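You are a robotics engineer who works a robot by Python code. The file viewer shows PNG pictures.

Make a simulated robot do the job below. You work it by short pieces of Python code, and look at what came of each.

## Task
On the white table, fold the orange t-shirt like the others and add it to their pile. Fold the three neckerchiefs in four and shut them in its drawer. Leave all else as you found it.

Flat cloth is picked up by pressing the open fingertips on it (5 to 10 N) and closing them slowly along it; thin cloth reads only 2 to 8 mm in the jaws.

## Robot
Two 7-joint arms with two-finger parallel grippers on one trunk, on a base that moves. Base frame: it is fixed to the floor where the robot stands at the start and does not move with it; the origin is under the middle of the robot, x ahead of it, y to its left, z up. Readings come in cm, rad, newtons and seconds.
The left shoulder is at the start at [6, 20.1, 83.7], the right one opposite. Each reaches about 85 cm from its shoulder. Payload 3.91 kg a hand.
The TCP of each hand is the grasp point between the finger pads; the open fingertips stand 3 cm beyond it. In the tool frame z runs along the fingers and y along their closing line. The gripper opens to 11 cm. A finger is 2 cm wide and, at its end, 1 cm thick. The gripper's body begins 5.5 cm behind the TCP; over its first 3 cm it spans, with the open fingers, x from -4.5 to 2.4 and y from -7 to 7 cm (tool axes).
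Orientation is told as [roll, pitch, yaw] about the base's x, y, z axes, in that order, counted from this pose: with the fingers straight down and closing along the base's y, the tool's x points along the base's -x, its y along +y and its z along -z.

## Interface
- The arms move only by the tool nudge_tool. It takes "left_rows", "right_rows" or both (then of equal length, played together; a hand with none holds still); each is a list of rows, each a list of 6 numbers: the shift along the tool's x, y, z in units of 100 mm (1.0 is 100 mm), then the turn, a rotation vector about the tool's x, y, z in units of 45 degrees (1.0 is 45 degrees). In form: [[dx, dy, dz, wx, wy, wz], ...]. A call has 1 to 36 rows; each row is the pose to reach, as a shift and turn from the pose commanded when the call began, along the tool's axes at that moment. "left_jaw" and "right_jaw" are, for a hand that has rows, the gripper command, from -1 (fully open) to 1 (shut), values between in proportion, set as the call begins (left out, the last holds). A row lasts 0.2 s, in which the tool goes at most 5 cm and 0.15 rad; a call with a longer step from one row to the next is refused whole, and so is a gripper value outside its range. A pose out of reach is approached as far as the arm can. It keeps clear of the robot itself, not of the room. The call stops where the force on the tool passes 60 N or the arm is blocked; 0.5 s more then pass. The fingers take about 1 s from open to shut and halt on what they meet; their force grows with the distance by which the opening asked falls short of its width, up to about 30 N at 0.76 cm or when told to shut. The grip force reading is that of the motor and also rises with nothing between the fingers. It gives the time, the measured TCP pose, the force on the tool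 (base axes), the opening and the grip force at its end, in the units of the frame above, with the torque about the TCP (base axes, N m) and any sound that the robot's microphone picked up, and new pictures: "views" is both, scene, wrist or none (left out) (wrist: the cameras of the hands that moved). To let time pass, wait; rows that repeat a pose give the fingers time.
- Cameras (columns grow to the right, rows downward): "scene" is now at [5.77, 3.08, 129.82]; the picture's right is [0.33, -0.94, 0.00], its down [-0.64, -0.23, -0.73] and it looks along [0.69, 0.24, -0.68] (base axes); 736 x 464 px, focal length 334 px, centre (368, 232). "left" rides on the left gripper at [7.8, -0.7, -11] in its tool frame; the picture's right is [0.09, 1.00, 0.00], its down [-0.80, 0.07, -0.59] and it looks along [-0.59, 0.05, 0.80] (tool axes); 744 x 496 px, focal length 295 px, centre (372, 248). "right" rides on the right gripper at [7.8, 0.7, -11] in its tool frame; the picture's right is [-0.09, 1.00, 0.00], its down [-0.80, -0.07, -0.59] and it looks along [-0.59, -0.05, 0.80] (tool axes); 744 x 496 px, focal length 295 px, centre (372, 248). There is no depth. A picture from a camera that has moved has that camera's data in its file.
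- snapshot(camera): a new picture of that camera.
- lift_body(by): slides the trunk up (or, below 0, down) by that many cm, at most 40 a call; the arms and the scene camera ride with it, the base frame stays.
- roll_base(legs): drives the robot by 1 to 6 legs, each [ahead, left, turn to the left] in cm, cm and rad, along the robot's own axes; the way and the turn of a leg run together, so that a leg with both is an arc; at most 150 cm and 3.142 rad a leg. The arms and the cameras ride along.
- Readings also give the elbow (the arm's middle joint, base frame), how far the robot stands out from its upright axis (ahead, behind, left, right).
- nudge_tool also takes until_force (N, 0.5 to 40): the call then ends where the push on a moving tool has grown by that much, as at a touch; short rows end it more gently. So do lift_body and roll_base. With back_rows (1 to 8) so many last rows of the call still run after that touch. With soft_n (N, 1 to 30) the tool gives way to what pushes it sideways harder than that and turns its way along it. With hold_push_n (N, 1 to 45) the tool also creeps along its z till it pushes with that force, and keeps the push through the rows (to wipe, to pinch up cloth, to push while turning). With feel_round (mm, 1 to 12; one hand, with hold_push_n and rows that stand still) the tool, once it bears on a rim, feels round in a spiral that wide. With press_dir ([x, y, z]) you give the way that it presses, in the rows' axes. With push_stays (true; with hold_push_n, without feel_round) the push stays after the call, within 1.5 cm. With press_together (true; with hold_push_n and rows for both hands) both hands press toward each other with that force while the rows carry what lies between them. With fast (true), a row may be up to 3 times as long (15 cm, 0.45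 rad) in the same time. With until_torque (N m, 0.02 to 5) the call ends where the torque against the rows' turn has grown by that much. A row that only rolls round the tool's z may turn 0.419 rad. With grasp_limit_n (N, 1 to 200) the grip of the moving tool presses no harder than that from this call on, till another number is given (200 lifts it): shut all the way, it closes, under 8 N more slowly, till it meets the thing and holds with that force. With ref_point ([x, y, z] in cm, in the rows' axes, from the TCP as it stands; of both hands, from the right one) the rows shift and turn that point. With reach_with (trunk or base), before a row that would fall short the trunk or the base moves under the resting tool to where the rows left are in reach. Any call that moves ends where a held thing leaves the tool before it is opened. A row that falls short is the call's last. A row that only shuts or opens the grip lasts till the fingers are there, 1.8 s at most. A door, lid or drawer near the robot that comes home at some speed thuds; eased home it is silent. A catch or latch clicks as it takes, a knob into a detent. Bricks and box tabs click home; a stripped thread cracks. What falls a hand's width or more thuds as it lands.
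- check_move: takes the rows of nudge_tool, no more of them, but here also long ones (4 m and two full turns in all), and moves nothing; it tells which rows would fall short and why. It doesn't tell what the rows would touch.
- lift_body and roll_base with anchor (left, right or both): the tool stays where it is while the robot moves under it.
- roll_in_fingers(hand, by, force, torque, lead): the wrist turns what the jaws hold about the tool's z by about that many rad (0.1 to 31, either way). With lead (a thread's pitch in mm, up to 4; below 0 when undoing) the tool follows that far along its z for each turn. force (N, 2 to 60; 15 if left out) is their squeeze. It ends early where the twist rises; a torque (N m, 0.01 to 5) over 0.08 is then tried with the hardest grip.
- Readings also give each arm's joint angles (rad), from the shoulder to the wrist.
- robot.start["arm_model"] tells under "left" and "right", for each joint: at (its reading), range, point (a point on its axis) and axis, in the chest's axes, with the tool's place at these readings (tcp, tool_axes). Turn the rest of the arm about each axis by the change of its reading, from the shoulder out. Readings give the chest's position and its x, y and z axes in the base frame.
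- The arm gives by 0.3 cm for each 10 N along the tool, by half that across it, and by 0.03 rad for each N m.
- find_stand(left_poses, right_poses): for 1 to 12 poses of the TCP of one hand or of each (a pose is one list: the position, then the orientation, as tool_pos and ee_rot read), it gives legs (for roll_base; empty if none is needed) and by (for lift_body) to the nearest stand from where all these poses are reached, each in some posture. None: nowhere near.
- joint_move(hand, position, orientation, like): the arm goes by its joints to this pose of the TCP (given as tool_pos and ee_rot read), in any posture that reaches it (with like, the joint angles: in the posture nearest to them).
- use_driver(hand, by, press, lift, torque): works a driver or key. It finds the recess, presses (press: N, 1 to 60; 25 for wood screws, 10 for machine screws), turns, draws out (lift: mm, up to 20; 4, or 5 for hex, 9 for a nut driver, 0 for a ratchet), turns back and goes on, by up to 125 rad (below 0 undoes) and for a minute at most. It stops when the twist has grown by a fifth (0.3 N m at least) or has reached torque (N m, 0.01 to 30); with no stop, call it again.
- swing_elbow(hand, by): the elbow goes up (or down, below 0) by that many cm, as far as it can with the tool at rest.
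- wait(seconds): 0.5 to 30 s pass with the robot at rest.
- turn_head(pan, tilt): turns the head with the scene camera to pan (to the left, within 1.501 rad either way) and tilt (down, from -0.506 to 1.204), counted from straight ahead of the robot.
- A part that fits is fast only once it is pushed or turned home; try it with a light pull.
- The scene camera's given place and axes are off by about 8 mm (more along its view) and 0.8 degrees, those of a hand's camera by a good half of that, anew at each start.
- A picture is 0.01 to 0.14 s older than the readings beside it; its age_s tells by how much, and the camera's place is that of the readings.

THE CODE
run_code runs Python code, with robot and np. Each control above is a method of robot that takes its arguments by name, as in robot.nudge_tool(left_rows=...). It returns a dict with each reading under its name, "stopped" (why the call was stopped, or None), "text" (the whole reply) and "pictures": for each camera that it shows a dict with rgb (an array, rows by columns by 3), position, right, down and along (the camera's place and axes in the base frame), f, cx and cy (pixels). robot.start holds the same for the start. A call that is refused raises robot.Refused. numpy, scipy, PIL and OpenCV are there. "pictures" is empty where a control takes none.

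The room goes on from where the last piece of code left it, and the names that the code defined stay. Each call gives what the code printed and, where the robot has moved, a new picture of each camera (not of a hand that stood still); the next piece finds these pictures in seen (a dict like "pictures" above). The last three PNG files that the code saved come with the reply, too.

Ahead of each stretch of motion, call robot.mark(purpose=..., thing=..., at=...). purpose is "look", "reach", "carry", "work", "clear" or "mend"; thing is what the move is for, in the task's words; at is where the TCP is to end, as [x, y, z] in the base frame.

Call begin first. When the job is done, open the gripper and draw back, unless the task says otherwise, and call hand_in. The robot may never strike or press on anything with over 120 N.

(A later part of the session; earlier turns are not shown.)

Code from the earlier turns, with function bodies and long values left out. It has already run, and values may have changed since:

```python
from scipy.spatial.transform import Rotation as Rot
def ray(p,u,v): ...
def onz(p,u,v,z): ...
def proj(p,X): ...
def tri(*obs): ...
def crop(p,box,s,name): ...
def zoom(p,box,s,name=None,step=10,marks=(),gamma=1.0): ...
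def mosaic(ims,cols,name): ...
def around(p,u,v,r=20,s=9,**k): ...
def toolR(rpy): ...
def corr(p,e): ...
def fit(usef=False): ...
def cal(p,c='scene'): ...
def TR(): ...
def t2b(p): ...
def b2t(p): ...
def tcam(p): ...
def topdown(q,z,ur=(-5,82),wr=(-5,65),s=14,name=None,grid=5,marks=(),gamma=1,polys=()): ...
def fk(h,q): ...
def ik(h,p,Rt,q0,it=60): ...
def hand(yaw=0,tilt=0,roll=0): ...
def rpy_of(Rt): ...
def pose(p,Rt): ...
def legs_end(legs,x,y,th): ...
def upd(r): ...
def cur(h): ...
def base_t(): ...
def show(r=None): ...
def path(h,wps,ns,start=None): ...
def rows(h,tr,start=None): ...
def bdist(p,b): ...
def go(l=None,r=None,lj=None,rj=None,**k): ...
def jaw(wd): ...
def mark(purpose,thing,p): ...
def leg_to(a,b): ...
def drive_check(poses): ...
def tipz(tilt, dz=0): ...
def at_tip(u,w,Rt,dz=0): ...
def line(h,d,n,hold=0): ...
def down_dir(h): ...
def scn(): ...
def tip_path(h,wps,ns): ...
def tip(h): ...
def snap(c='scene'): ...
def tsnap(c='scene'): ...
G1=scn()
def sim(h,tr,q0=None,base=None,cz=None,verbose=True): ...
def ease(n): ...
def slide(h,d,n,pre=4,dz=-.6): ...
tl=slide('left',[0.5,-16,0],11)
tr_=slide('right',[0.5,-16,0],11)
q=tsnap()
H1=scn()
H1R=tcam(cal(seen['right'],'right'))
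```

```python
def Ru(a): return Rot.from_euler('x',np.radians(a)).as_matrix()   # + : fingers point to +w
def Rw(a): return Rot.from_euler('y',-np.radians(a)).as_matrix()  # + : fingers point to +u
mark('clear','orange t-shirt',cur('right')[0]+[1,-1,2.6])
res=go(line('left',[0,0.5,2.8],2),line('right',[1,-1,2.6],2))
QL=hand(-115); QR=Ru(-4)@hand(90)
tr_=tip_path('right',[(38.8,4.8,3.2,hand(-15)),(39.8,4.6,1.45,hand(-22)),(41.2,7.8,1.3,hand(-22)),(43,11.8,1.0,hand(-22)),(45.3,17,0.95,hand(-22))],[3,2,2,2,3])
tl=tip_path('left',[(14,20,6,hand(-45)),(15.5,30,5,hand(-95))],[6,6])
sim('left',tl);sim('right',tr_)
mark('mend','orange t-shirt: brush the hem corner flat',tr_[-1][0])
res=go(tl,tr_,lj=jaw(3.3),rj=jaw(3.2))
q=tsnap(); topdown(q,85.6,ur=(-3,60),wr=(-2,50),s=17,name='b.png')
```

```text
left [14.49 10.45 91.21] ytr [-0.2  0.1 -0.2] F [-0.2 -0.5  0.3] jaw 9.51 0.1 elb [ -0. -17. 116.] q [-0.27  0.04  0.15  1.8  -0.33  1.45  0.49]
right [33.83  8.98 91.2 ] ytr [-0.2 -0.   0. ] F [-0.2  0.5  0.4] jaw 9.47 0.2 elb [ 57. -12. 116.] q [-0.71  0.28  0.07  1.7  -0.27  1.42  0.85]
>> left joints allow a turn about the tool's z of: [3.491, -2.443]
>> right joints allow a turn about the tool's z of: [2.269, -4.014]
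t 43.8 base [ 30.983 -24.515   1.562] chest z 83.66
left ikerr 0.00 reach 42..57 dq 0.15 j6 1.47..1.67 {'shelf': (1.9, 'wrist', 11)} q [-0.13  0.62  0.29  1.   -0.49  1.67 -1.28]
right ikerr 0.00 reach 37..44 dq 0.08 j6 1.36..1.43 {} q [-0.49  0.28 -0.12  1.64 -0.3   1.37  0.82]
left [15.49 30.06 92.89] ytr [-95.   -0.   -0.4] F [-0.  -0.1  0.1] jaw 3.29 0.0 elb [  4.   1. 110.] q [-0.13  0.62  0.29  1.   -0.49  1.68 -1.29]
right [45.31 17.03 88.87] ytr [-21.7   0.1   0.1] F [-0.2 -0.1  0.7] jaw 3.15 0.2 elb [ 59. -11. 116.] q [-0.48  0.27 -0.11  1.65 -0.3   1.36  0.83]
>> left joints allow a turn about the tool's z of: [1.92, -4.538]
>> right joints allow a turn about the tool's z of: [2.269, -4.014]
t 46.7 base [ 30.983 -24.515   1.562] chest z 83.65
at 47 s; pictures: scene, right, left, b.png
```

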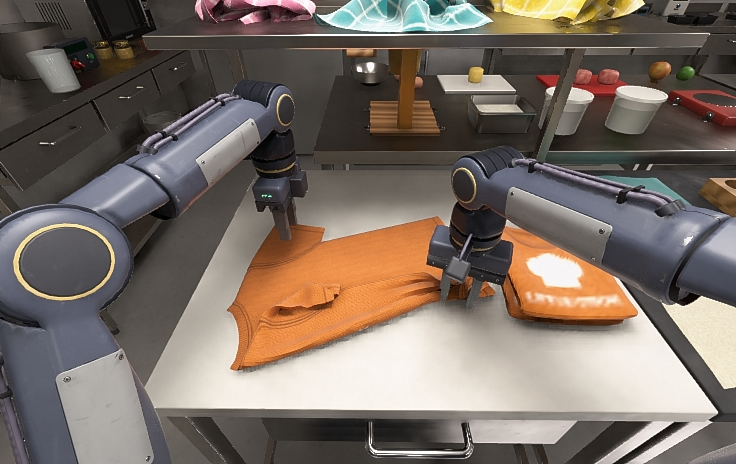

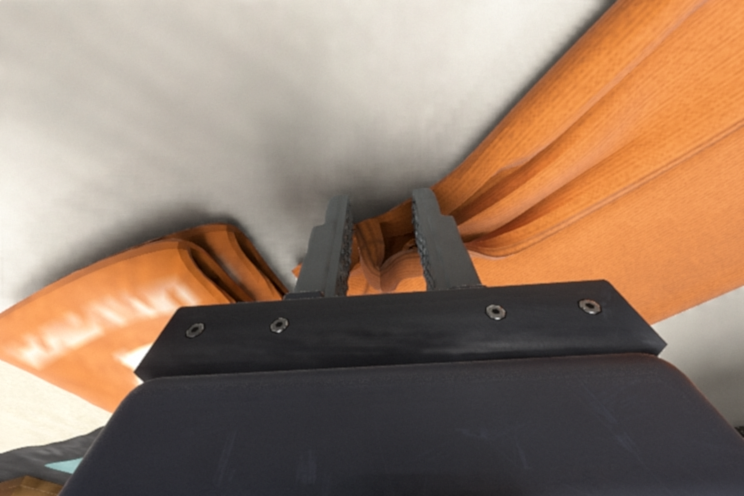

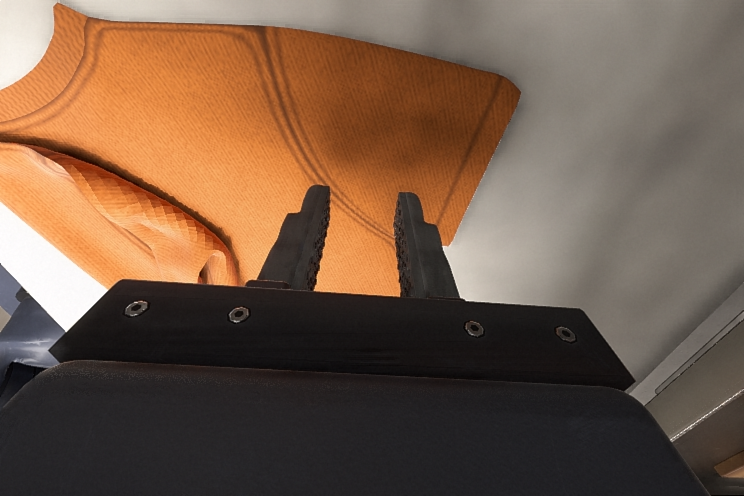

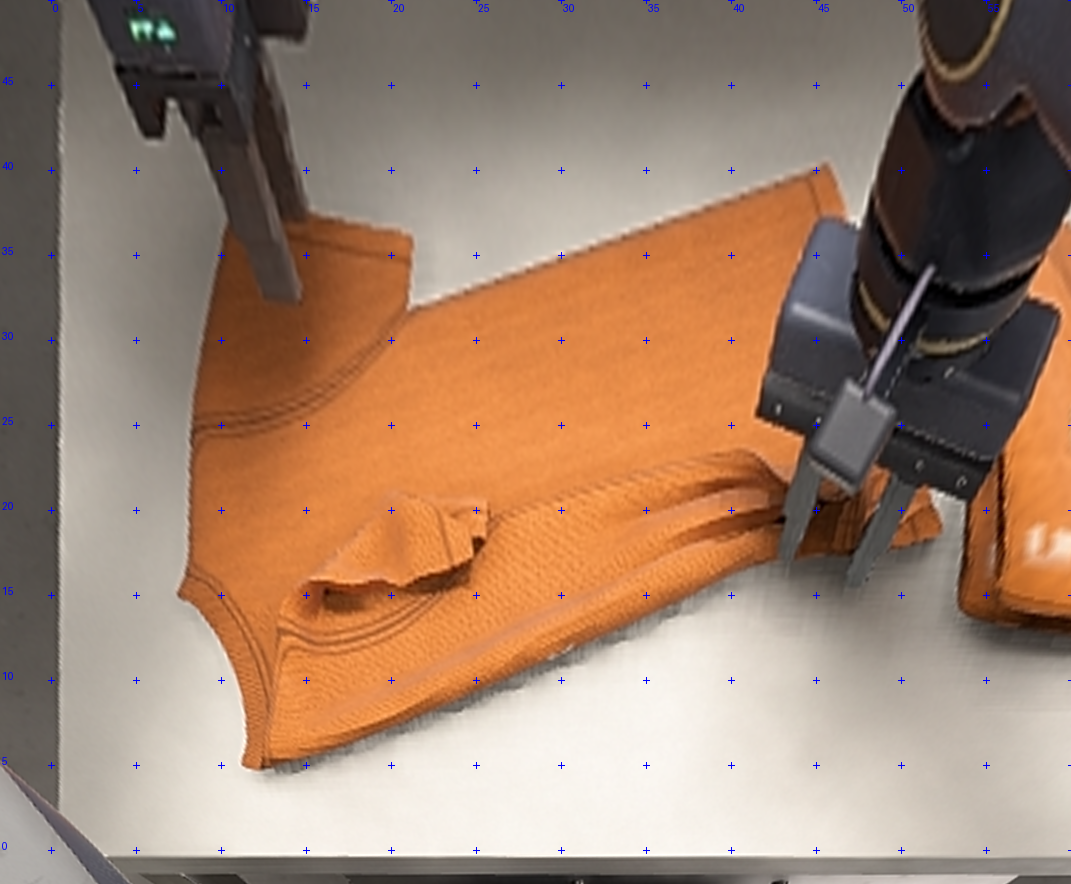

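```python
tr_=tip_path('right',[(44.8,16,2.5,hand(-15)),(43,17,7,hand(10,10))],[2,4])
mark('mend','orange t-shirt: hem corner',tr_[-1][0])
res=go(None,tr_)
q=tsnap(); qr=tsnap('right'); zoom(q,(400,230,530,330),9,'a.png',step=10); topdown(qr,86,ur=(30,60),wr=(8,32),s=35,name='b.png')
```

```text
left [15.5  30.05 92.89] ytr [-94.9  -0.   -0.3] F [ 0.  -0.2 -0.1] jaw 3.29 0.0 elb [  4.   1. 110.] q [-0.13  0.62  0.29  1.   -0.49  1.67 -1.28]
right [43.07 16.55 94.88] ytr [9.7 9.9 0.1] F [ 0.2 -0.1  0.1] jaw 3.15 0.0 elb [ 60. -14. 116.] q [-0.52  0.17  0.    1.6  -0.37  1.38  0.39]
>> right joints allow a turn about the tool's z of: [2.618, -3.491]
t 48.4 base [ 30.988 -24.506   1.562] chest z 83.65
at 48 s; pictures: scene, right, a.png, b.png
```

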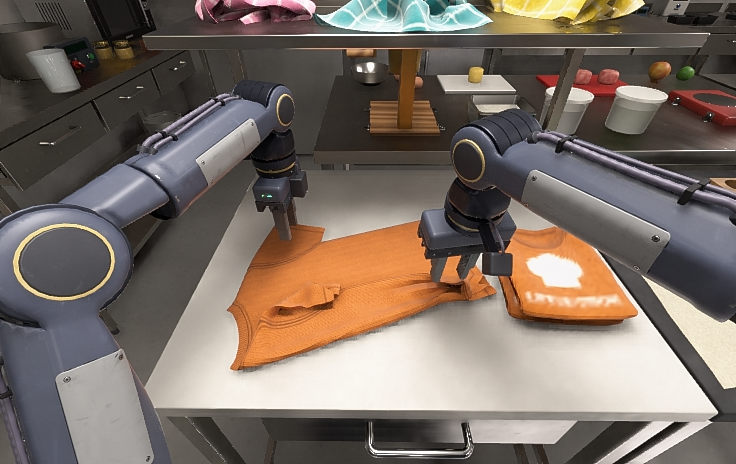

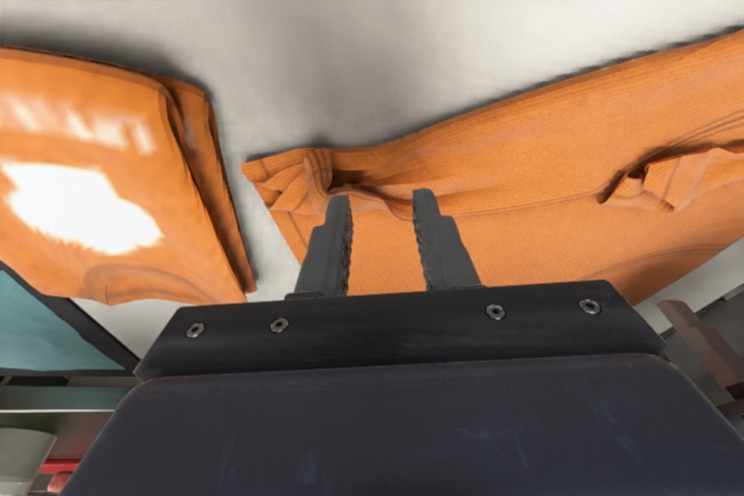

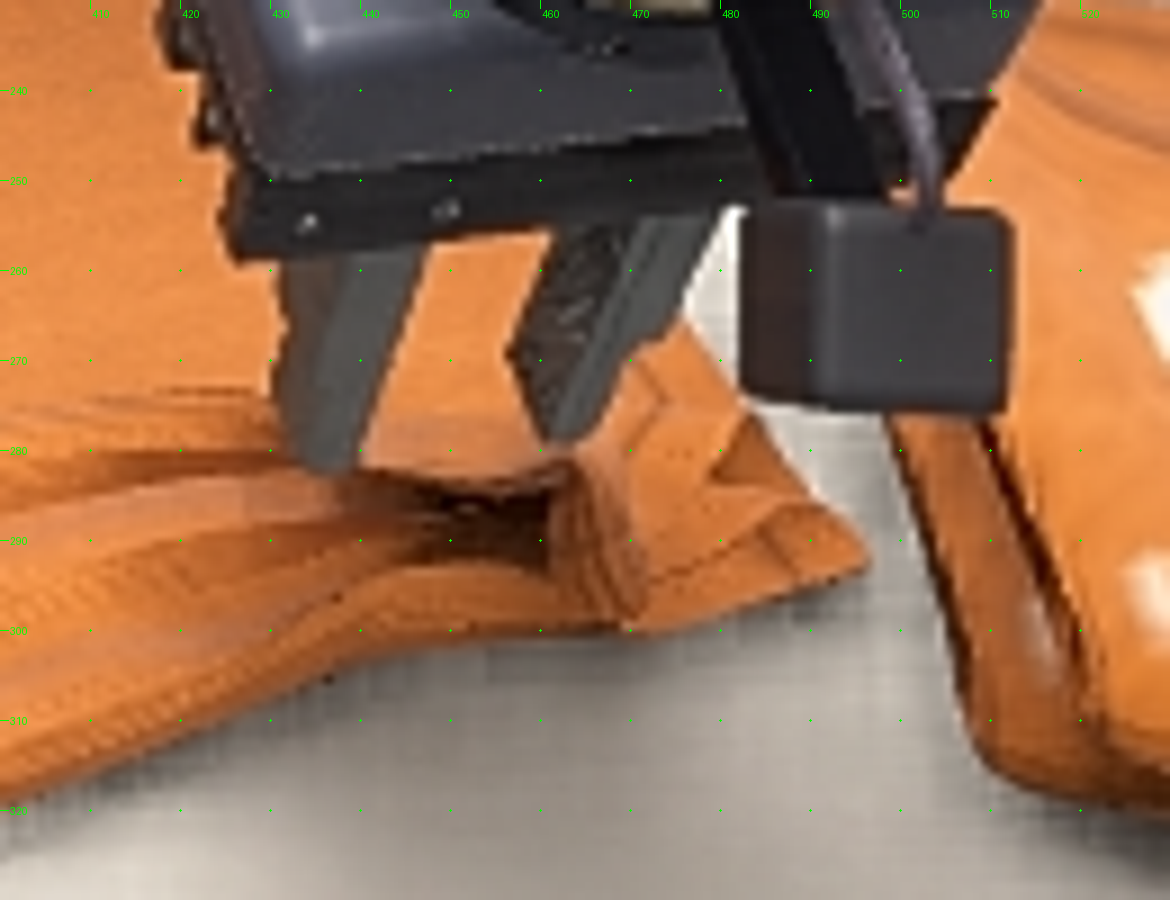

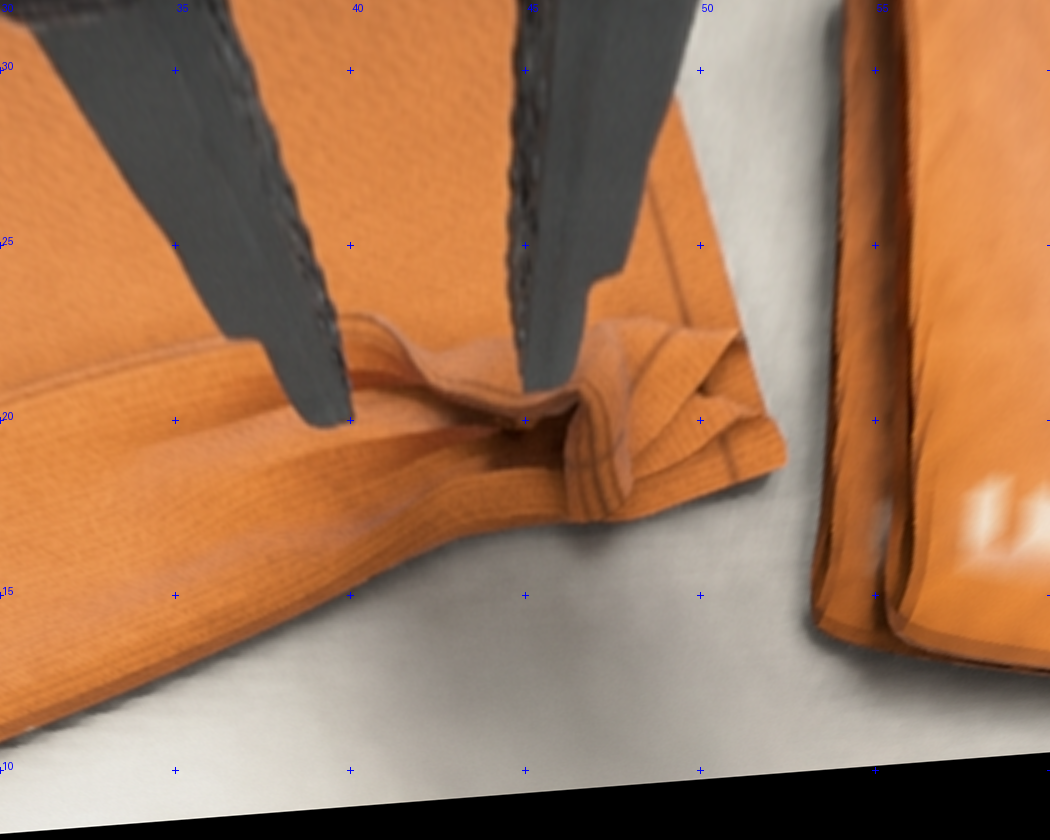

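```python
def td_px(q,u,w,z): return proj(q,[u,w,z])
for n,(sp,tp) in {'ridge far':((463,281),(46.55,20.85)),'corner':((470,299.5),(47.2,17.1)),'foldend':((496.5,293),(52.45,18.65)),'root':((482,275),(51.1,22.55))}.items():
    X,e=tri((q,*sp),(qr,*td_px(qr,*tp,86))); print(n,X.round(2),e)
zoom(qr,(230,130,420,250),7,'a.png',step=20)
```

```text
ridge far [46.27 18.72 88.79] [array([-0.2, -0.4]), array([-0.4, -1. ])]
corner [47.2  16.54 86.81] [array([-0.9, -0.7]), array([-2.1, -2.1])]
foldend [52.88 19.27 85.  ] [array([-0., -0.]), array([ 0., -0.])]
root [51.42 23.39 85.03] [array([0.2, 0.1]), array([0.3, 0.3])]
at 48 s; pictures: a.png
```

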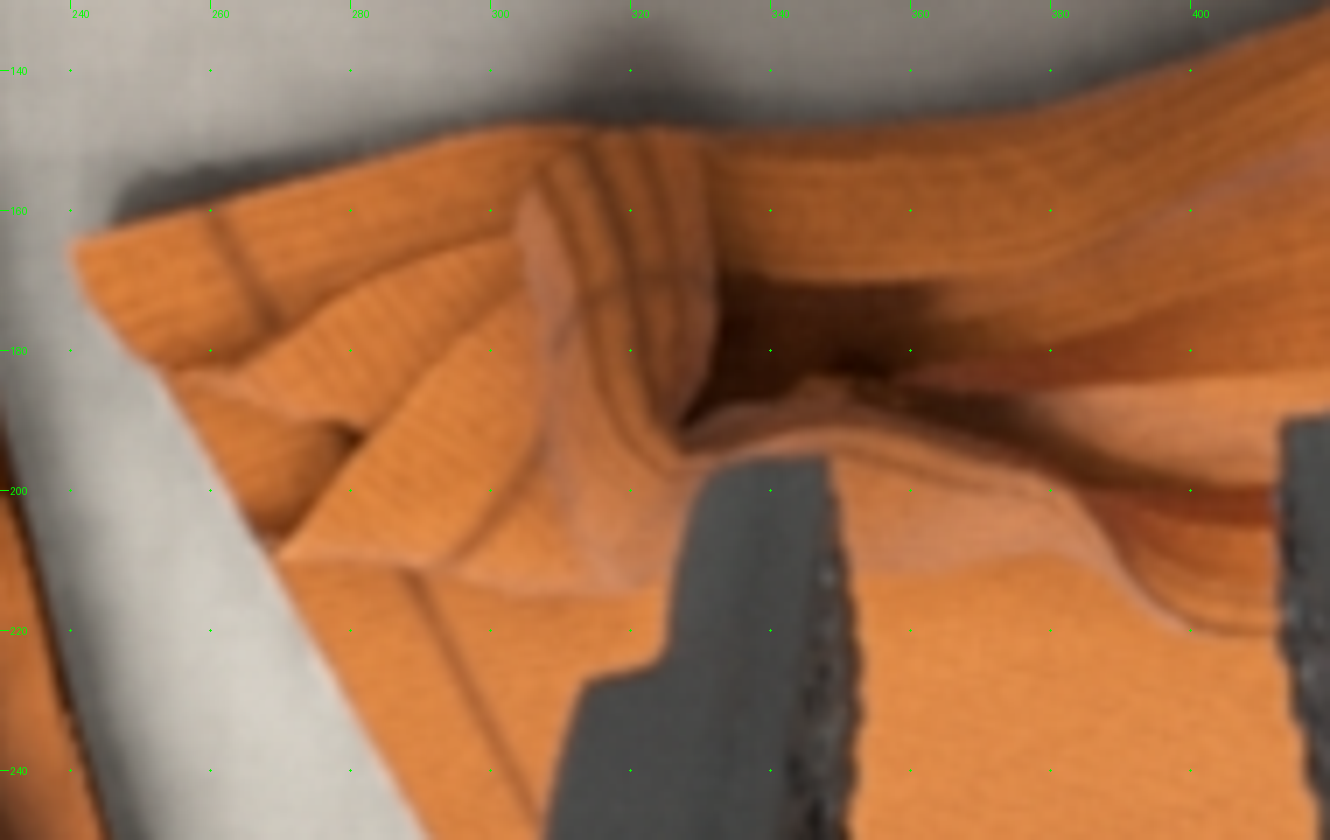

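```python
tr_=tip_path('right',[(46.7,17.3,4.6,hand(12,4)),(46.9,17.4,1.85,hand(12,0))],[3,3])
mark('mend','orange t-shirt: take the hem corner',tr_[-1][0])
res=go(None,tr_)
qr=tsnap('right'); zoom(qr,(260,120,520,300),5,'a.png',step=20)
```

```text
left [15.51 30.05 92.91] ytr [-94.9  -0.   -0.3] F [ 0.2 -0.3 -0.2] jaw 3.29 0.1 elb [  4.   1. 110.] q [-0.13  0.62  0.29  1.   -0.49  1.67 -1.28]
right [46.96 17.28 89.83] ytr [11.9  0.1  0. ] F [0.3 0.1 0.2] jaw 3.15 0.1 elb [ 60. -11. 116.] q [-0.41  0.25 -0.06  1.62 -0.32  1.4   0.22]
>> right joints allow a turn about the tool's z of: [2.967, -3.316]
t 50.1 base [ 30.988 -24.506   1.562] chest z 83.65
at 50 s; pictures: scene, right, a.png
```

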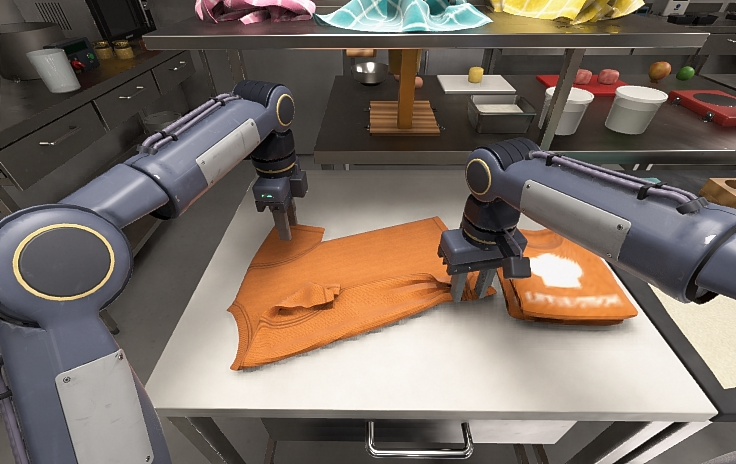

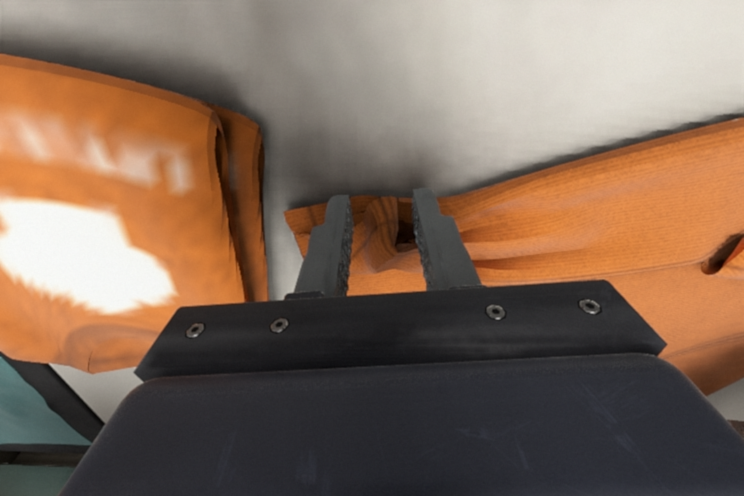

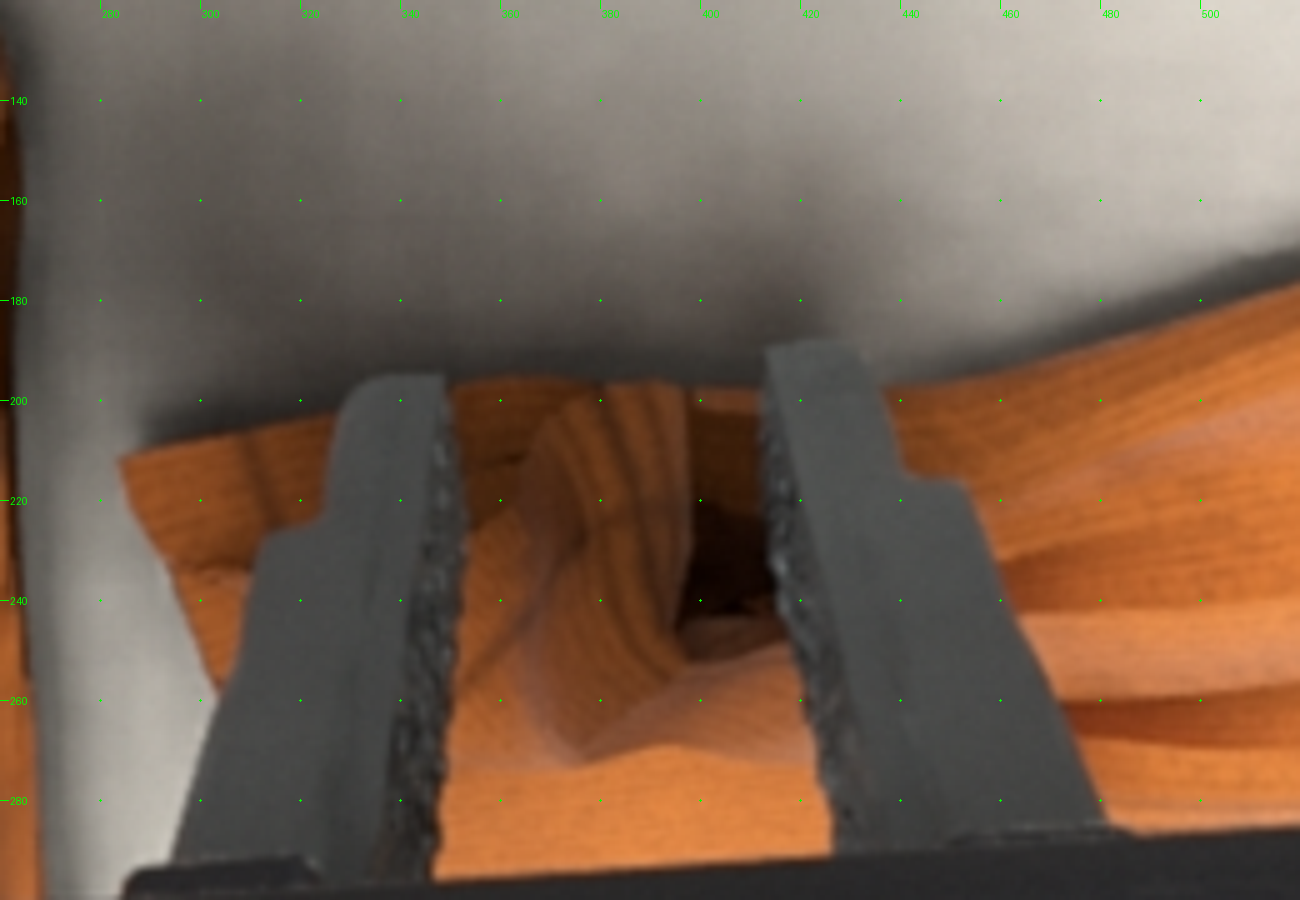

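```python
# previous right picture is no longer held under its own name: use the saved one from 'seen' history via scene + known pixels
qr2=qr
print(tri((q,463,281),(qr2,398,252)))
print(tri((q,470,299.5),(qr2,381,196)))
print(tri((q,496.5,293),(qr2,283.5,211.5)))
# rebuild the camera of the previous hand pose
def cam_at(h,p,Rt,ref):
    p0,Rc=cur(h); M=Rt@Rc.T; c=dict(ref); c['position']=p+M@(ref['position']-p0)
    for k in('right','down','along'): c[k]=M@ref[k]
    return c
qo=cam_at('right',np.array([43.07,16.55,94.88]),hand(9.7,9.9,0.1),qr2)
for n,a,b in [('kink',(328,195.5),(398,252)),('corner',(314,148.5),(381,196)),('cross',(320,171),(388,221)),('foldend',(240,164.5),(283.5,211.5)),('far',(318,215),(376,273))]:
    print(n,tri((qo,*a),(qr2,*b)))
print(tip('right'))
```

```text
(array([46.136, 18.338, 89.218]), [array([-0.1, -0.4]), array([-0.2, -1.1])])
(array([47.231, 16.488, 86.902]), [array([-0.5, -0.8]), array([-1.2, -2.7])])
(array([52.715, 19.094, 85.265]), [array([-0.3, -0.2]), array([-0.7, -0.7])])
kink (array([46.143, 18.352, 89.37 ]), [array([ 0. , -0.7]), array([-0.1,  1. ])])
corner (array([47.165, 16.555, 87.08 ]), [array([-0. , -0.1]), array([-0. ,  0.2])])
cross (array([46.722, 17.402, 88.159]), [array([-0.1, -0.9]), array([-0. ,  1.2])])
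foldend (array([52.465, 18.677, 86.031]), [array([0., 0.]), array([-0.,  0.])])
far (array([46.948, 20.571, 88.584]), [array([ 0.1, -1.3]), array([-0.3,  1.6])])
[46.958 17.283  1.88 ]
at 50 s; pictures: none, as the robot has not moved
```

```python
mark('mend','orange t-shirt: straighten the hem corner',[49.5,20,97])
res=go(None,line('right',[0,0,0.3],1,2),rj=1,grasp_limit_n=20)
tr_=tip_path('right',[(47.6,18.3,5.5,hand(45)),(49.6,20.5,8.3,hand(108))],[5,8])
sim('right',tr_)
res=go(None,tr_)
q=tsnap(); zoom(q,(380,200,530,330),8,'a.png',step=10)
```

```text
left [15.5  30.06 92.9 ] ytr [-94.9  -0.   -0.3] F [ 0.  -0.2  0. ] jaw 3.29 0.0 elb [  4.   1. 110.] q [-0.13  0.62  0.29  1.   -0.49  1.67 -1.28]
right [46.97 17.38 90.08] ytr [11.9 -0.1 -0. ] F [-0.2 -0.1 -0.1] jaw 0.3 4.1 elb [ 60. -11. 116.] q [-0.41  0.25 -0.06  1.61 -0.32  1.41  0.21]
>> right joints allow a turn about the tool's z of: [2.967, -3.316]
t 51.2 base [ 30.988 -24.506   1.562] chest z 83.65
right ikerr 0.00 reach 46..51 dq 0.14 j6 1.44..1.64 {} q [-0.22  0.31  0.15  1.32 -0.37  1.64 -1.54]
left [15.5  30.06 92.89] ytr [-94.9  -0.   -0.3] F [ 0.1 -0.3 -0.1] jaw 3.29 0.1 elb [  4.   1. 110.] q [-0.13  0.62  0.29  1.   -0.49  1.67 -1.28]
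right [49.53 20.49 96.28] ytr [108.1  -0.   -0.1] F [-0.3 -0.1 -0.2] jaw 0.22 18.1 elb [ 61.  -9. 115.] q [-0.22  0.3   0.15  1.33 -0.37  1.64 -1.53]
>> right joints allow a turn about the tool's z of: [4.712, -1.571]
t 54.3 base [ 30.988 -24.506   1.562] chest z 83.65
at 54 s; pictures: scene, right, a.png
```

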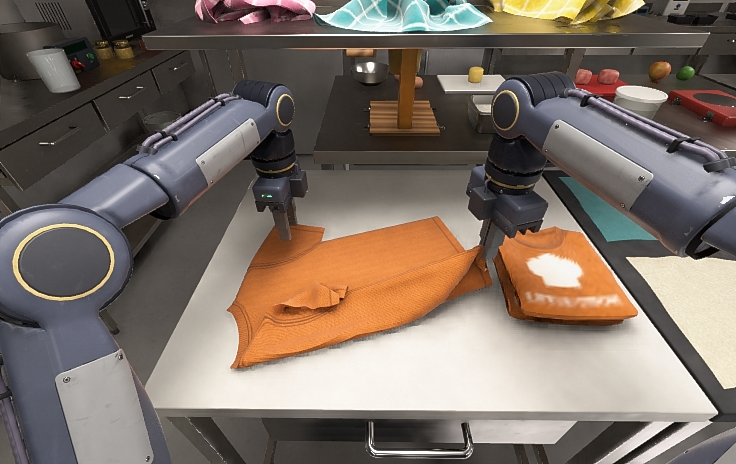

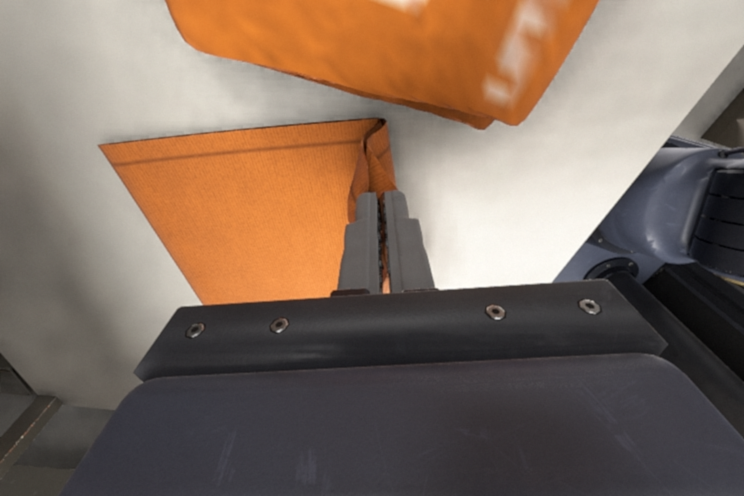

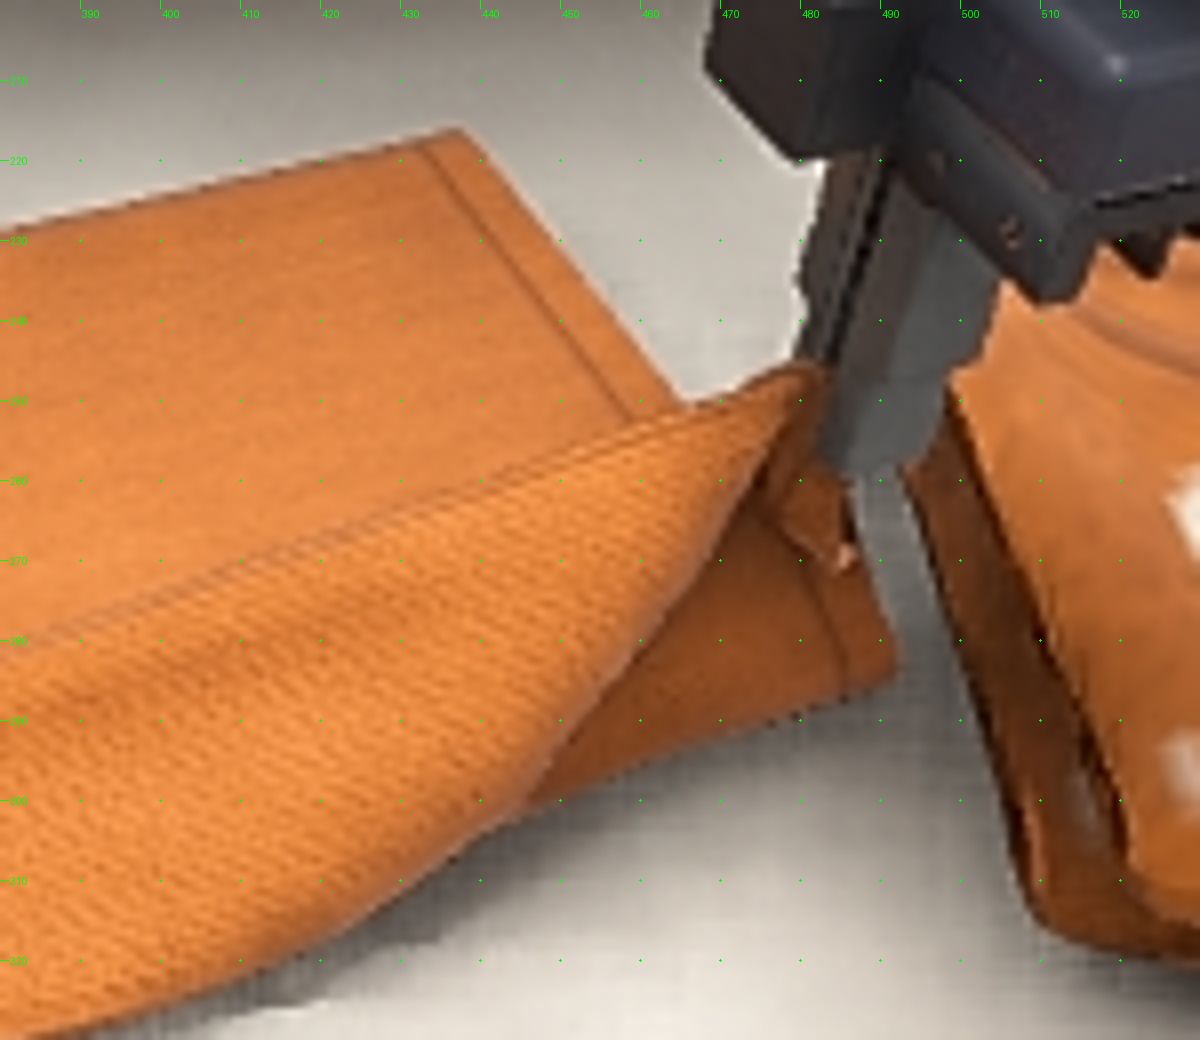

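```python
def Rax(ang_axis,a):
    t=np.radians(ang_axis); return Rot.from_rotvec(np.radians(a)*np.array([np.cos(t),np.sin(t),0])).as_matrix()  # axis at ang_axis from +u; a>0: fingers point to the axis's left
tr_=tip_path('right',[(49.5,23,5.2,Rax(20,-12)@hand(110)),(49.3,25.2,1.9,Rax(20,-25)@hand(110))],[3,4])
sim('right',tr_); print(robot.check_move(right_rows=rows('right',tr_))['text'])
mark('work','orange t-shirt: lay the hem corner flat',tr_[-1][0])
res=go(None,tr_)
q=tsnap(); topdown(q,85.8,ur=(-3,60),wr=(-2,50),s=17,name='b.png')
```

```text
right ikerr 0.48 reach 53..59 dq 0.15 j6 1.69..1.98 {'shelf': (3.4, 'wrist', 2)} q [-0.28  0.79 -0.05  0.87 -0.35  1.98 -1.69]
every row is in reach
left [15.49 30.04 92.91] ytr [-94.9  -0.   -0.3] F [ 0.2 -0.2  0. ] jaw 3.29 0.1 elb [  4.   1. 110.] q [-0.13  0.62  0.29  1.   -0.49  1.67 -1.28]
right [48.86 26.3  89.58] ytr [110.   -0.1  24.8] F [ 0.4  0.4 -0.4] jaw 0.22 18.6 elb [ 55.   4. 108.] q [-0.22  0.77  0.1   0.9  -0.43  2.   -1.62]
>> right joints allow a turn about the tool's z of: [5.061, -1.396]
t 56.4 base [ 30.988 -24.506   1.562] chest z 83.65
at 56 s; pictures: scene, right, b.png
```

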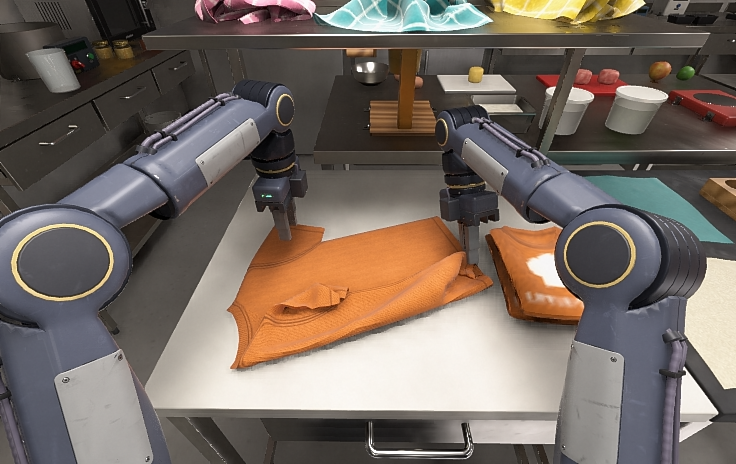

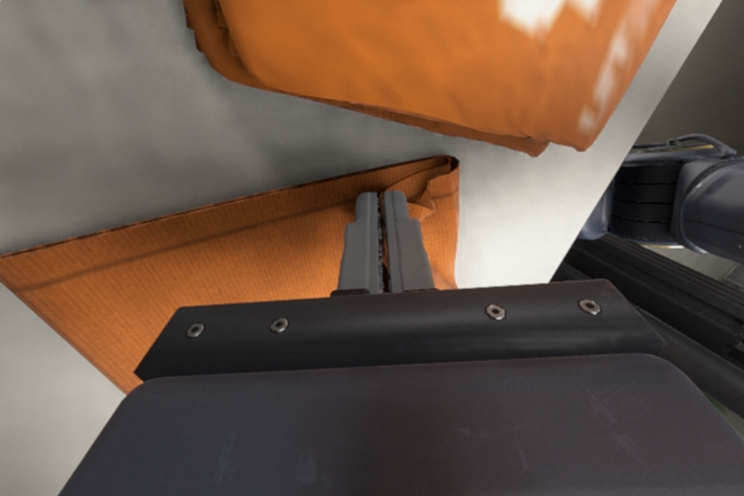

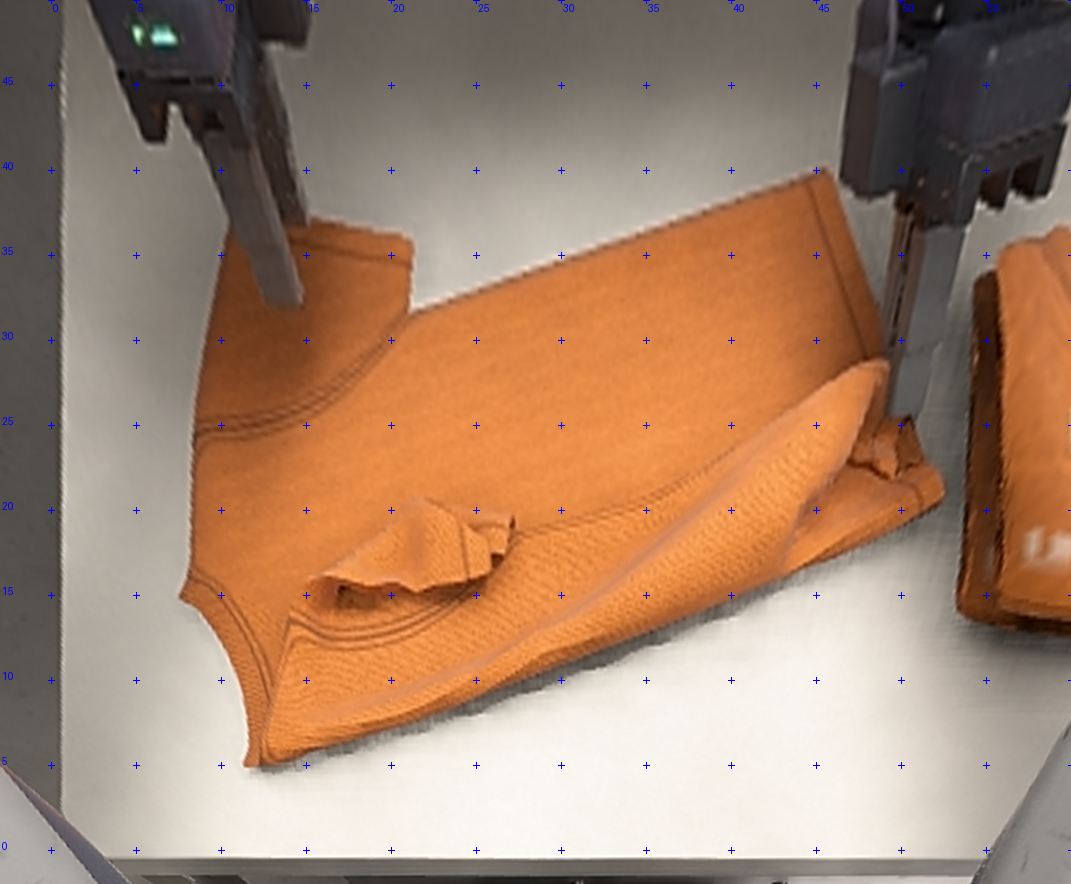

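```python
Rn=cur('right')[1]
tr_=tip_path('right',[(49.4,25.2,1.9,Rn),(50.5,26.2,3.8,Rax(20,-14)@hand(110)),(49.5,29.5,6,Rax(20,2)@hand(110))],[2,3,3])
sim('right',tr_)
mark('clear','orange t-shirt: hem corner',tr_[-1][0])
res=go(None,tr_,rj=jaw(3.2))
q=tsnap(); topdown(q,85.8,ur=(-3,60),wr=(-2,50),s=17,name='b.png')
```

```text
right ikerr 0.41 reach 57..59 dq 0.13 j6 1.60..1.98 {'shelf': (1.7, 'wrist', 7)} q [-0.29  0.56 -0.06  1.03 -0.3   1.6  -1.7 ]
left [15.5  30.06 92.9 ] ytr [-94.9  -0.   -0.3] F [ 0.1 -0.2  0. ] jaw 3.29 0.0 elb [  4.   1. 110.] q [-0.13  0.62  0.29  1.   -0.49  1.67 -1.28]
right [49.55 29.47 93.99] ytr [110.1  -0.   -1.8] F [-0.1  0.2  0.1] jaw 3.26 0.0 elb [ 58.  -1. 112.] q [-0.2   0.55  0.11  1.03 -0.39  1.62 -1.65]
>> right joints allow a turn about the tool's z of: [5.236, -1.396]
t 58.9 base [ 30.988 -24.506   1.562] chest z 83.67
at 59 s; pictures: scene, right, b.png
```

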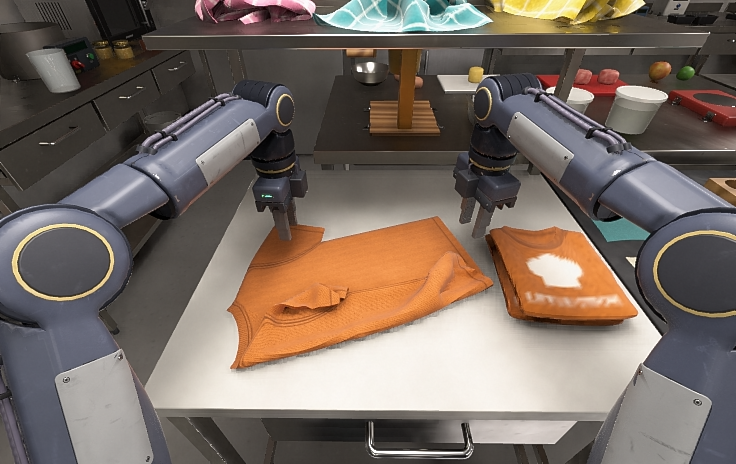

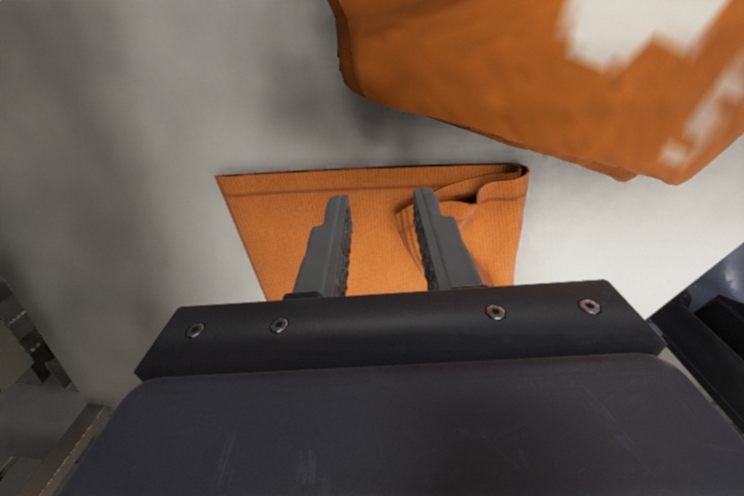

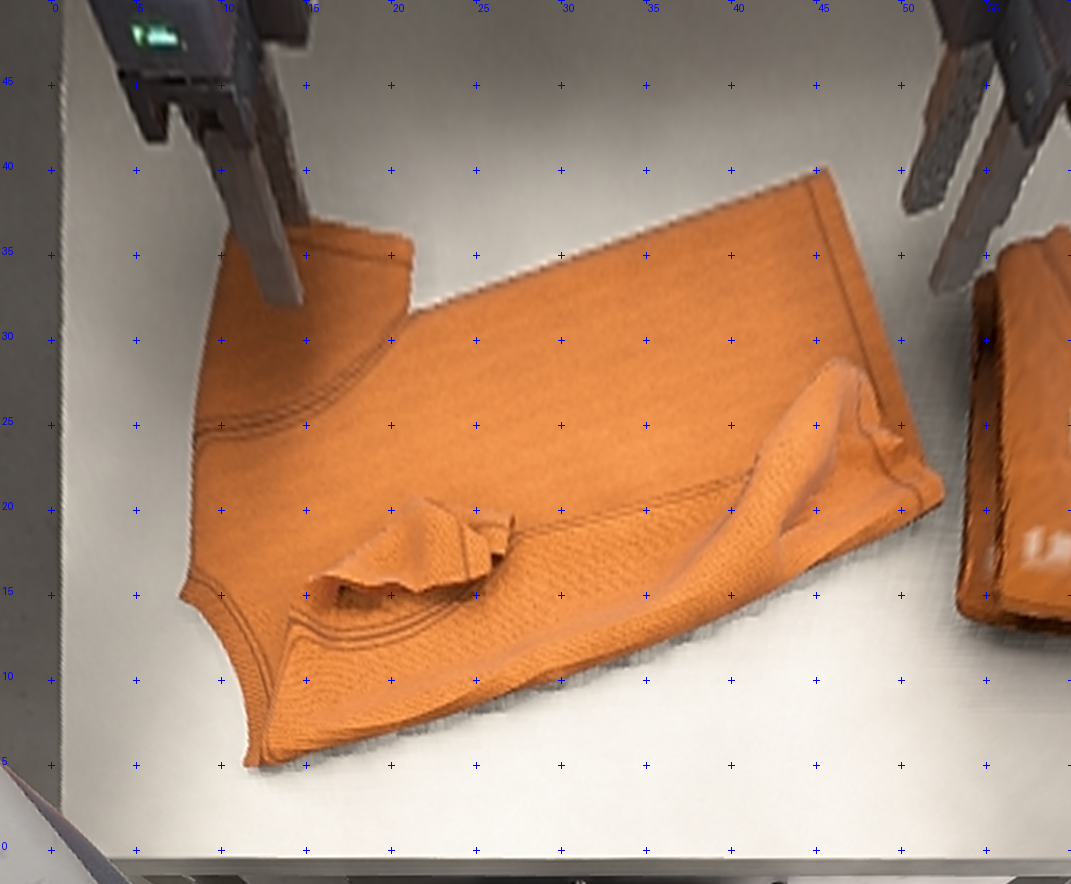

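```python
qr=tcam(cal(seen['right'],'right')); q=scn()
zoom(q,(370,210,510,345),9,'a.png',step=10); zoom(qr,(360,140,560,300),7,'b.png',step=20)
for n,uv in dict(foldend=(528,170),farc=(216,176),corner=(396,211)).items(): print(n,[onz(qr,*uv,z).round(1) for z in(85.3,86,87)])
```

```text
foldend [array([52. , 20. , 85.3]), array([52.2, 20.4, 86. ]), array([52.4, 21. , 87. ])]
farc [array([45.7, 40.9, 85.3]), array([46.1, 40.5, 86. ]), array([46.7, 40.1, 87. ])]
corner [array([46.5, 27.6, 85.3]), array([46.9, 27.8, 86. ]), array([47.4, 28. , 87. ])]
at 59 s; pictures: a.png, b.png
```

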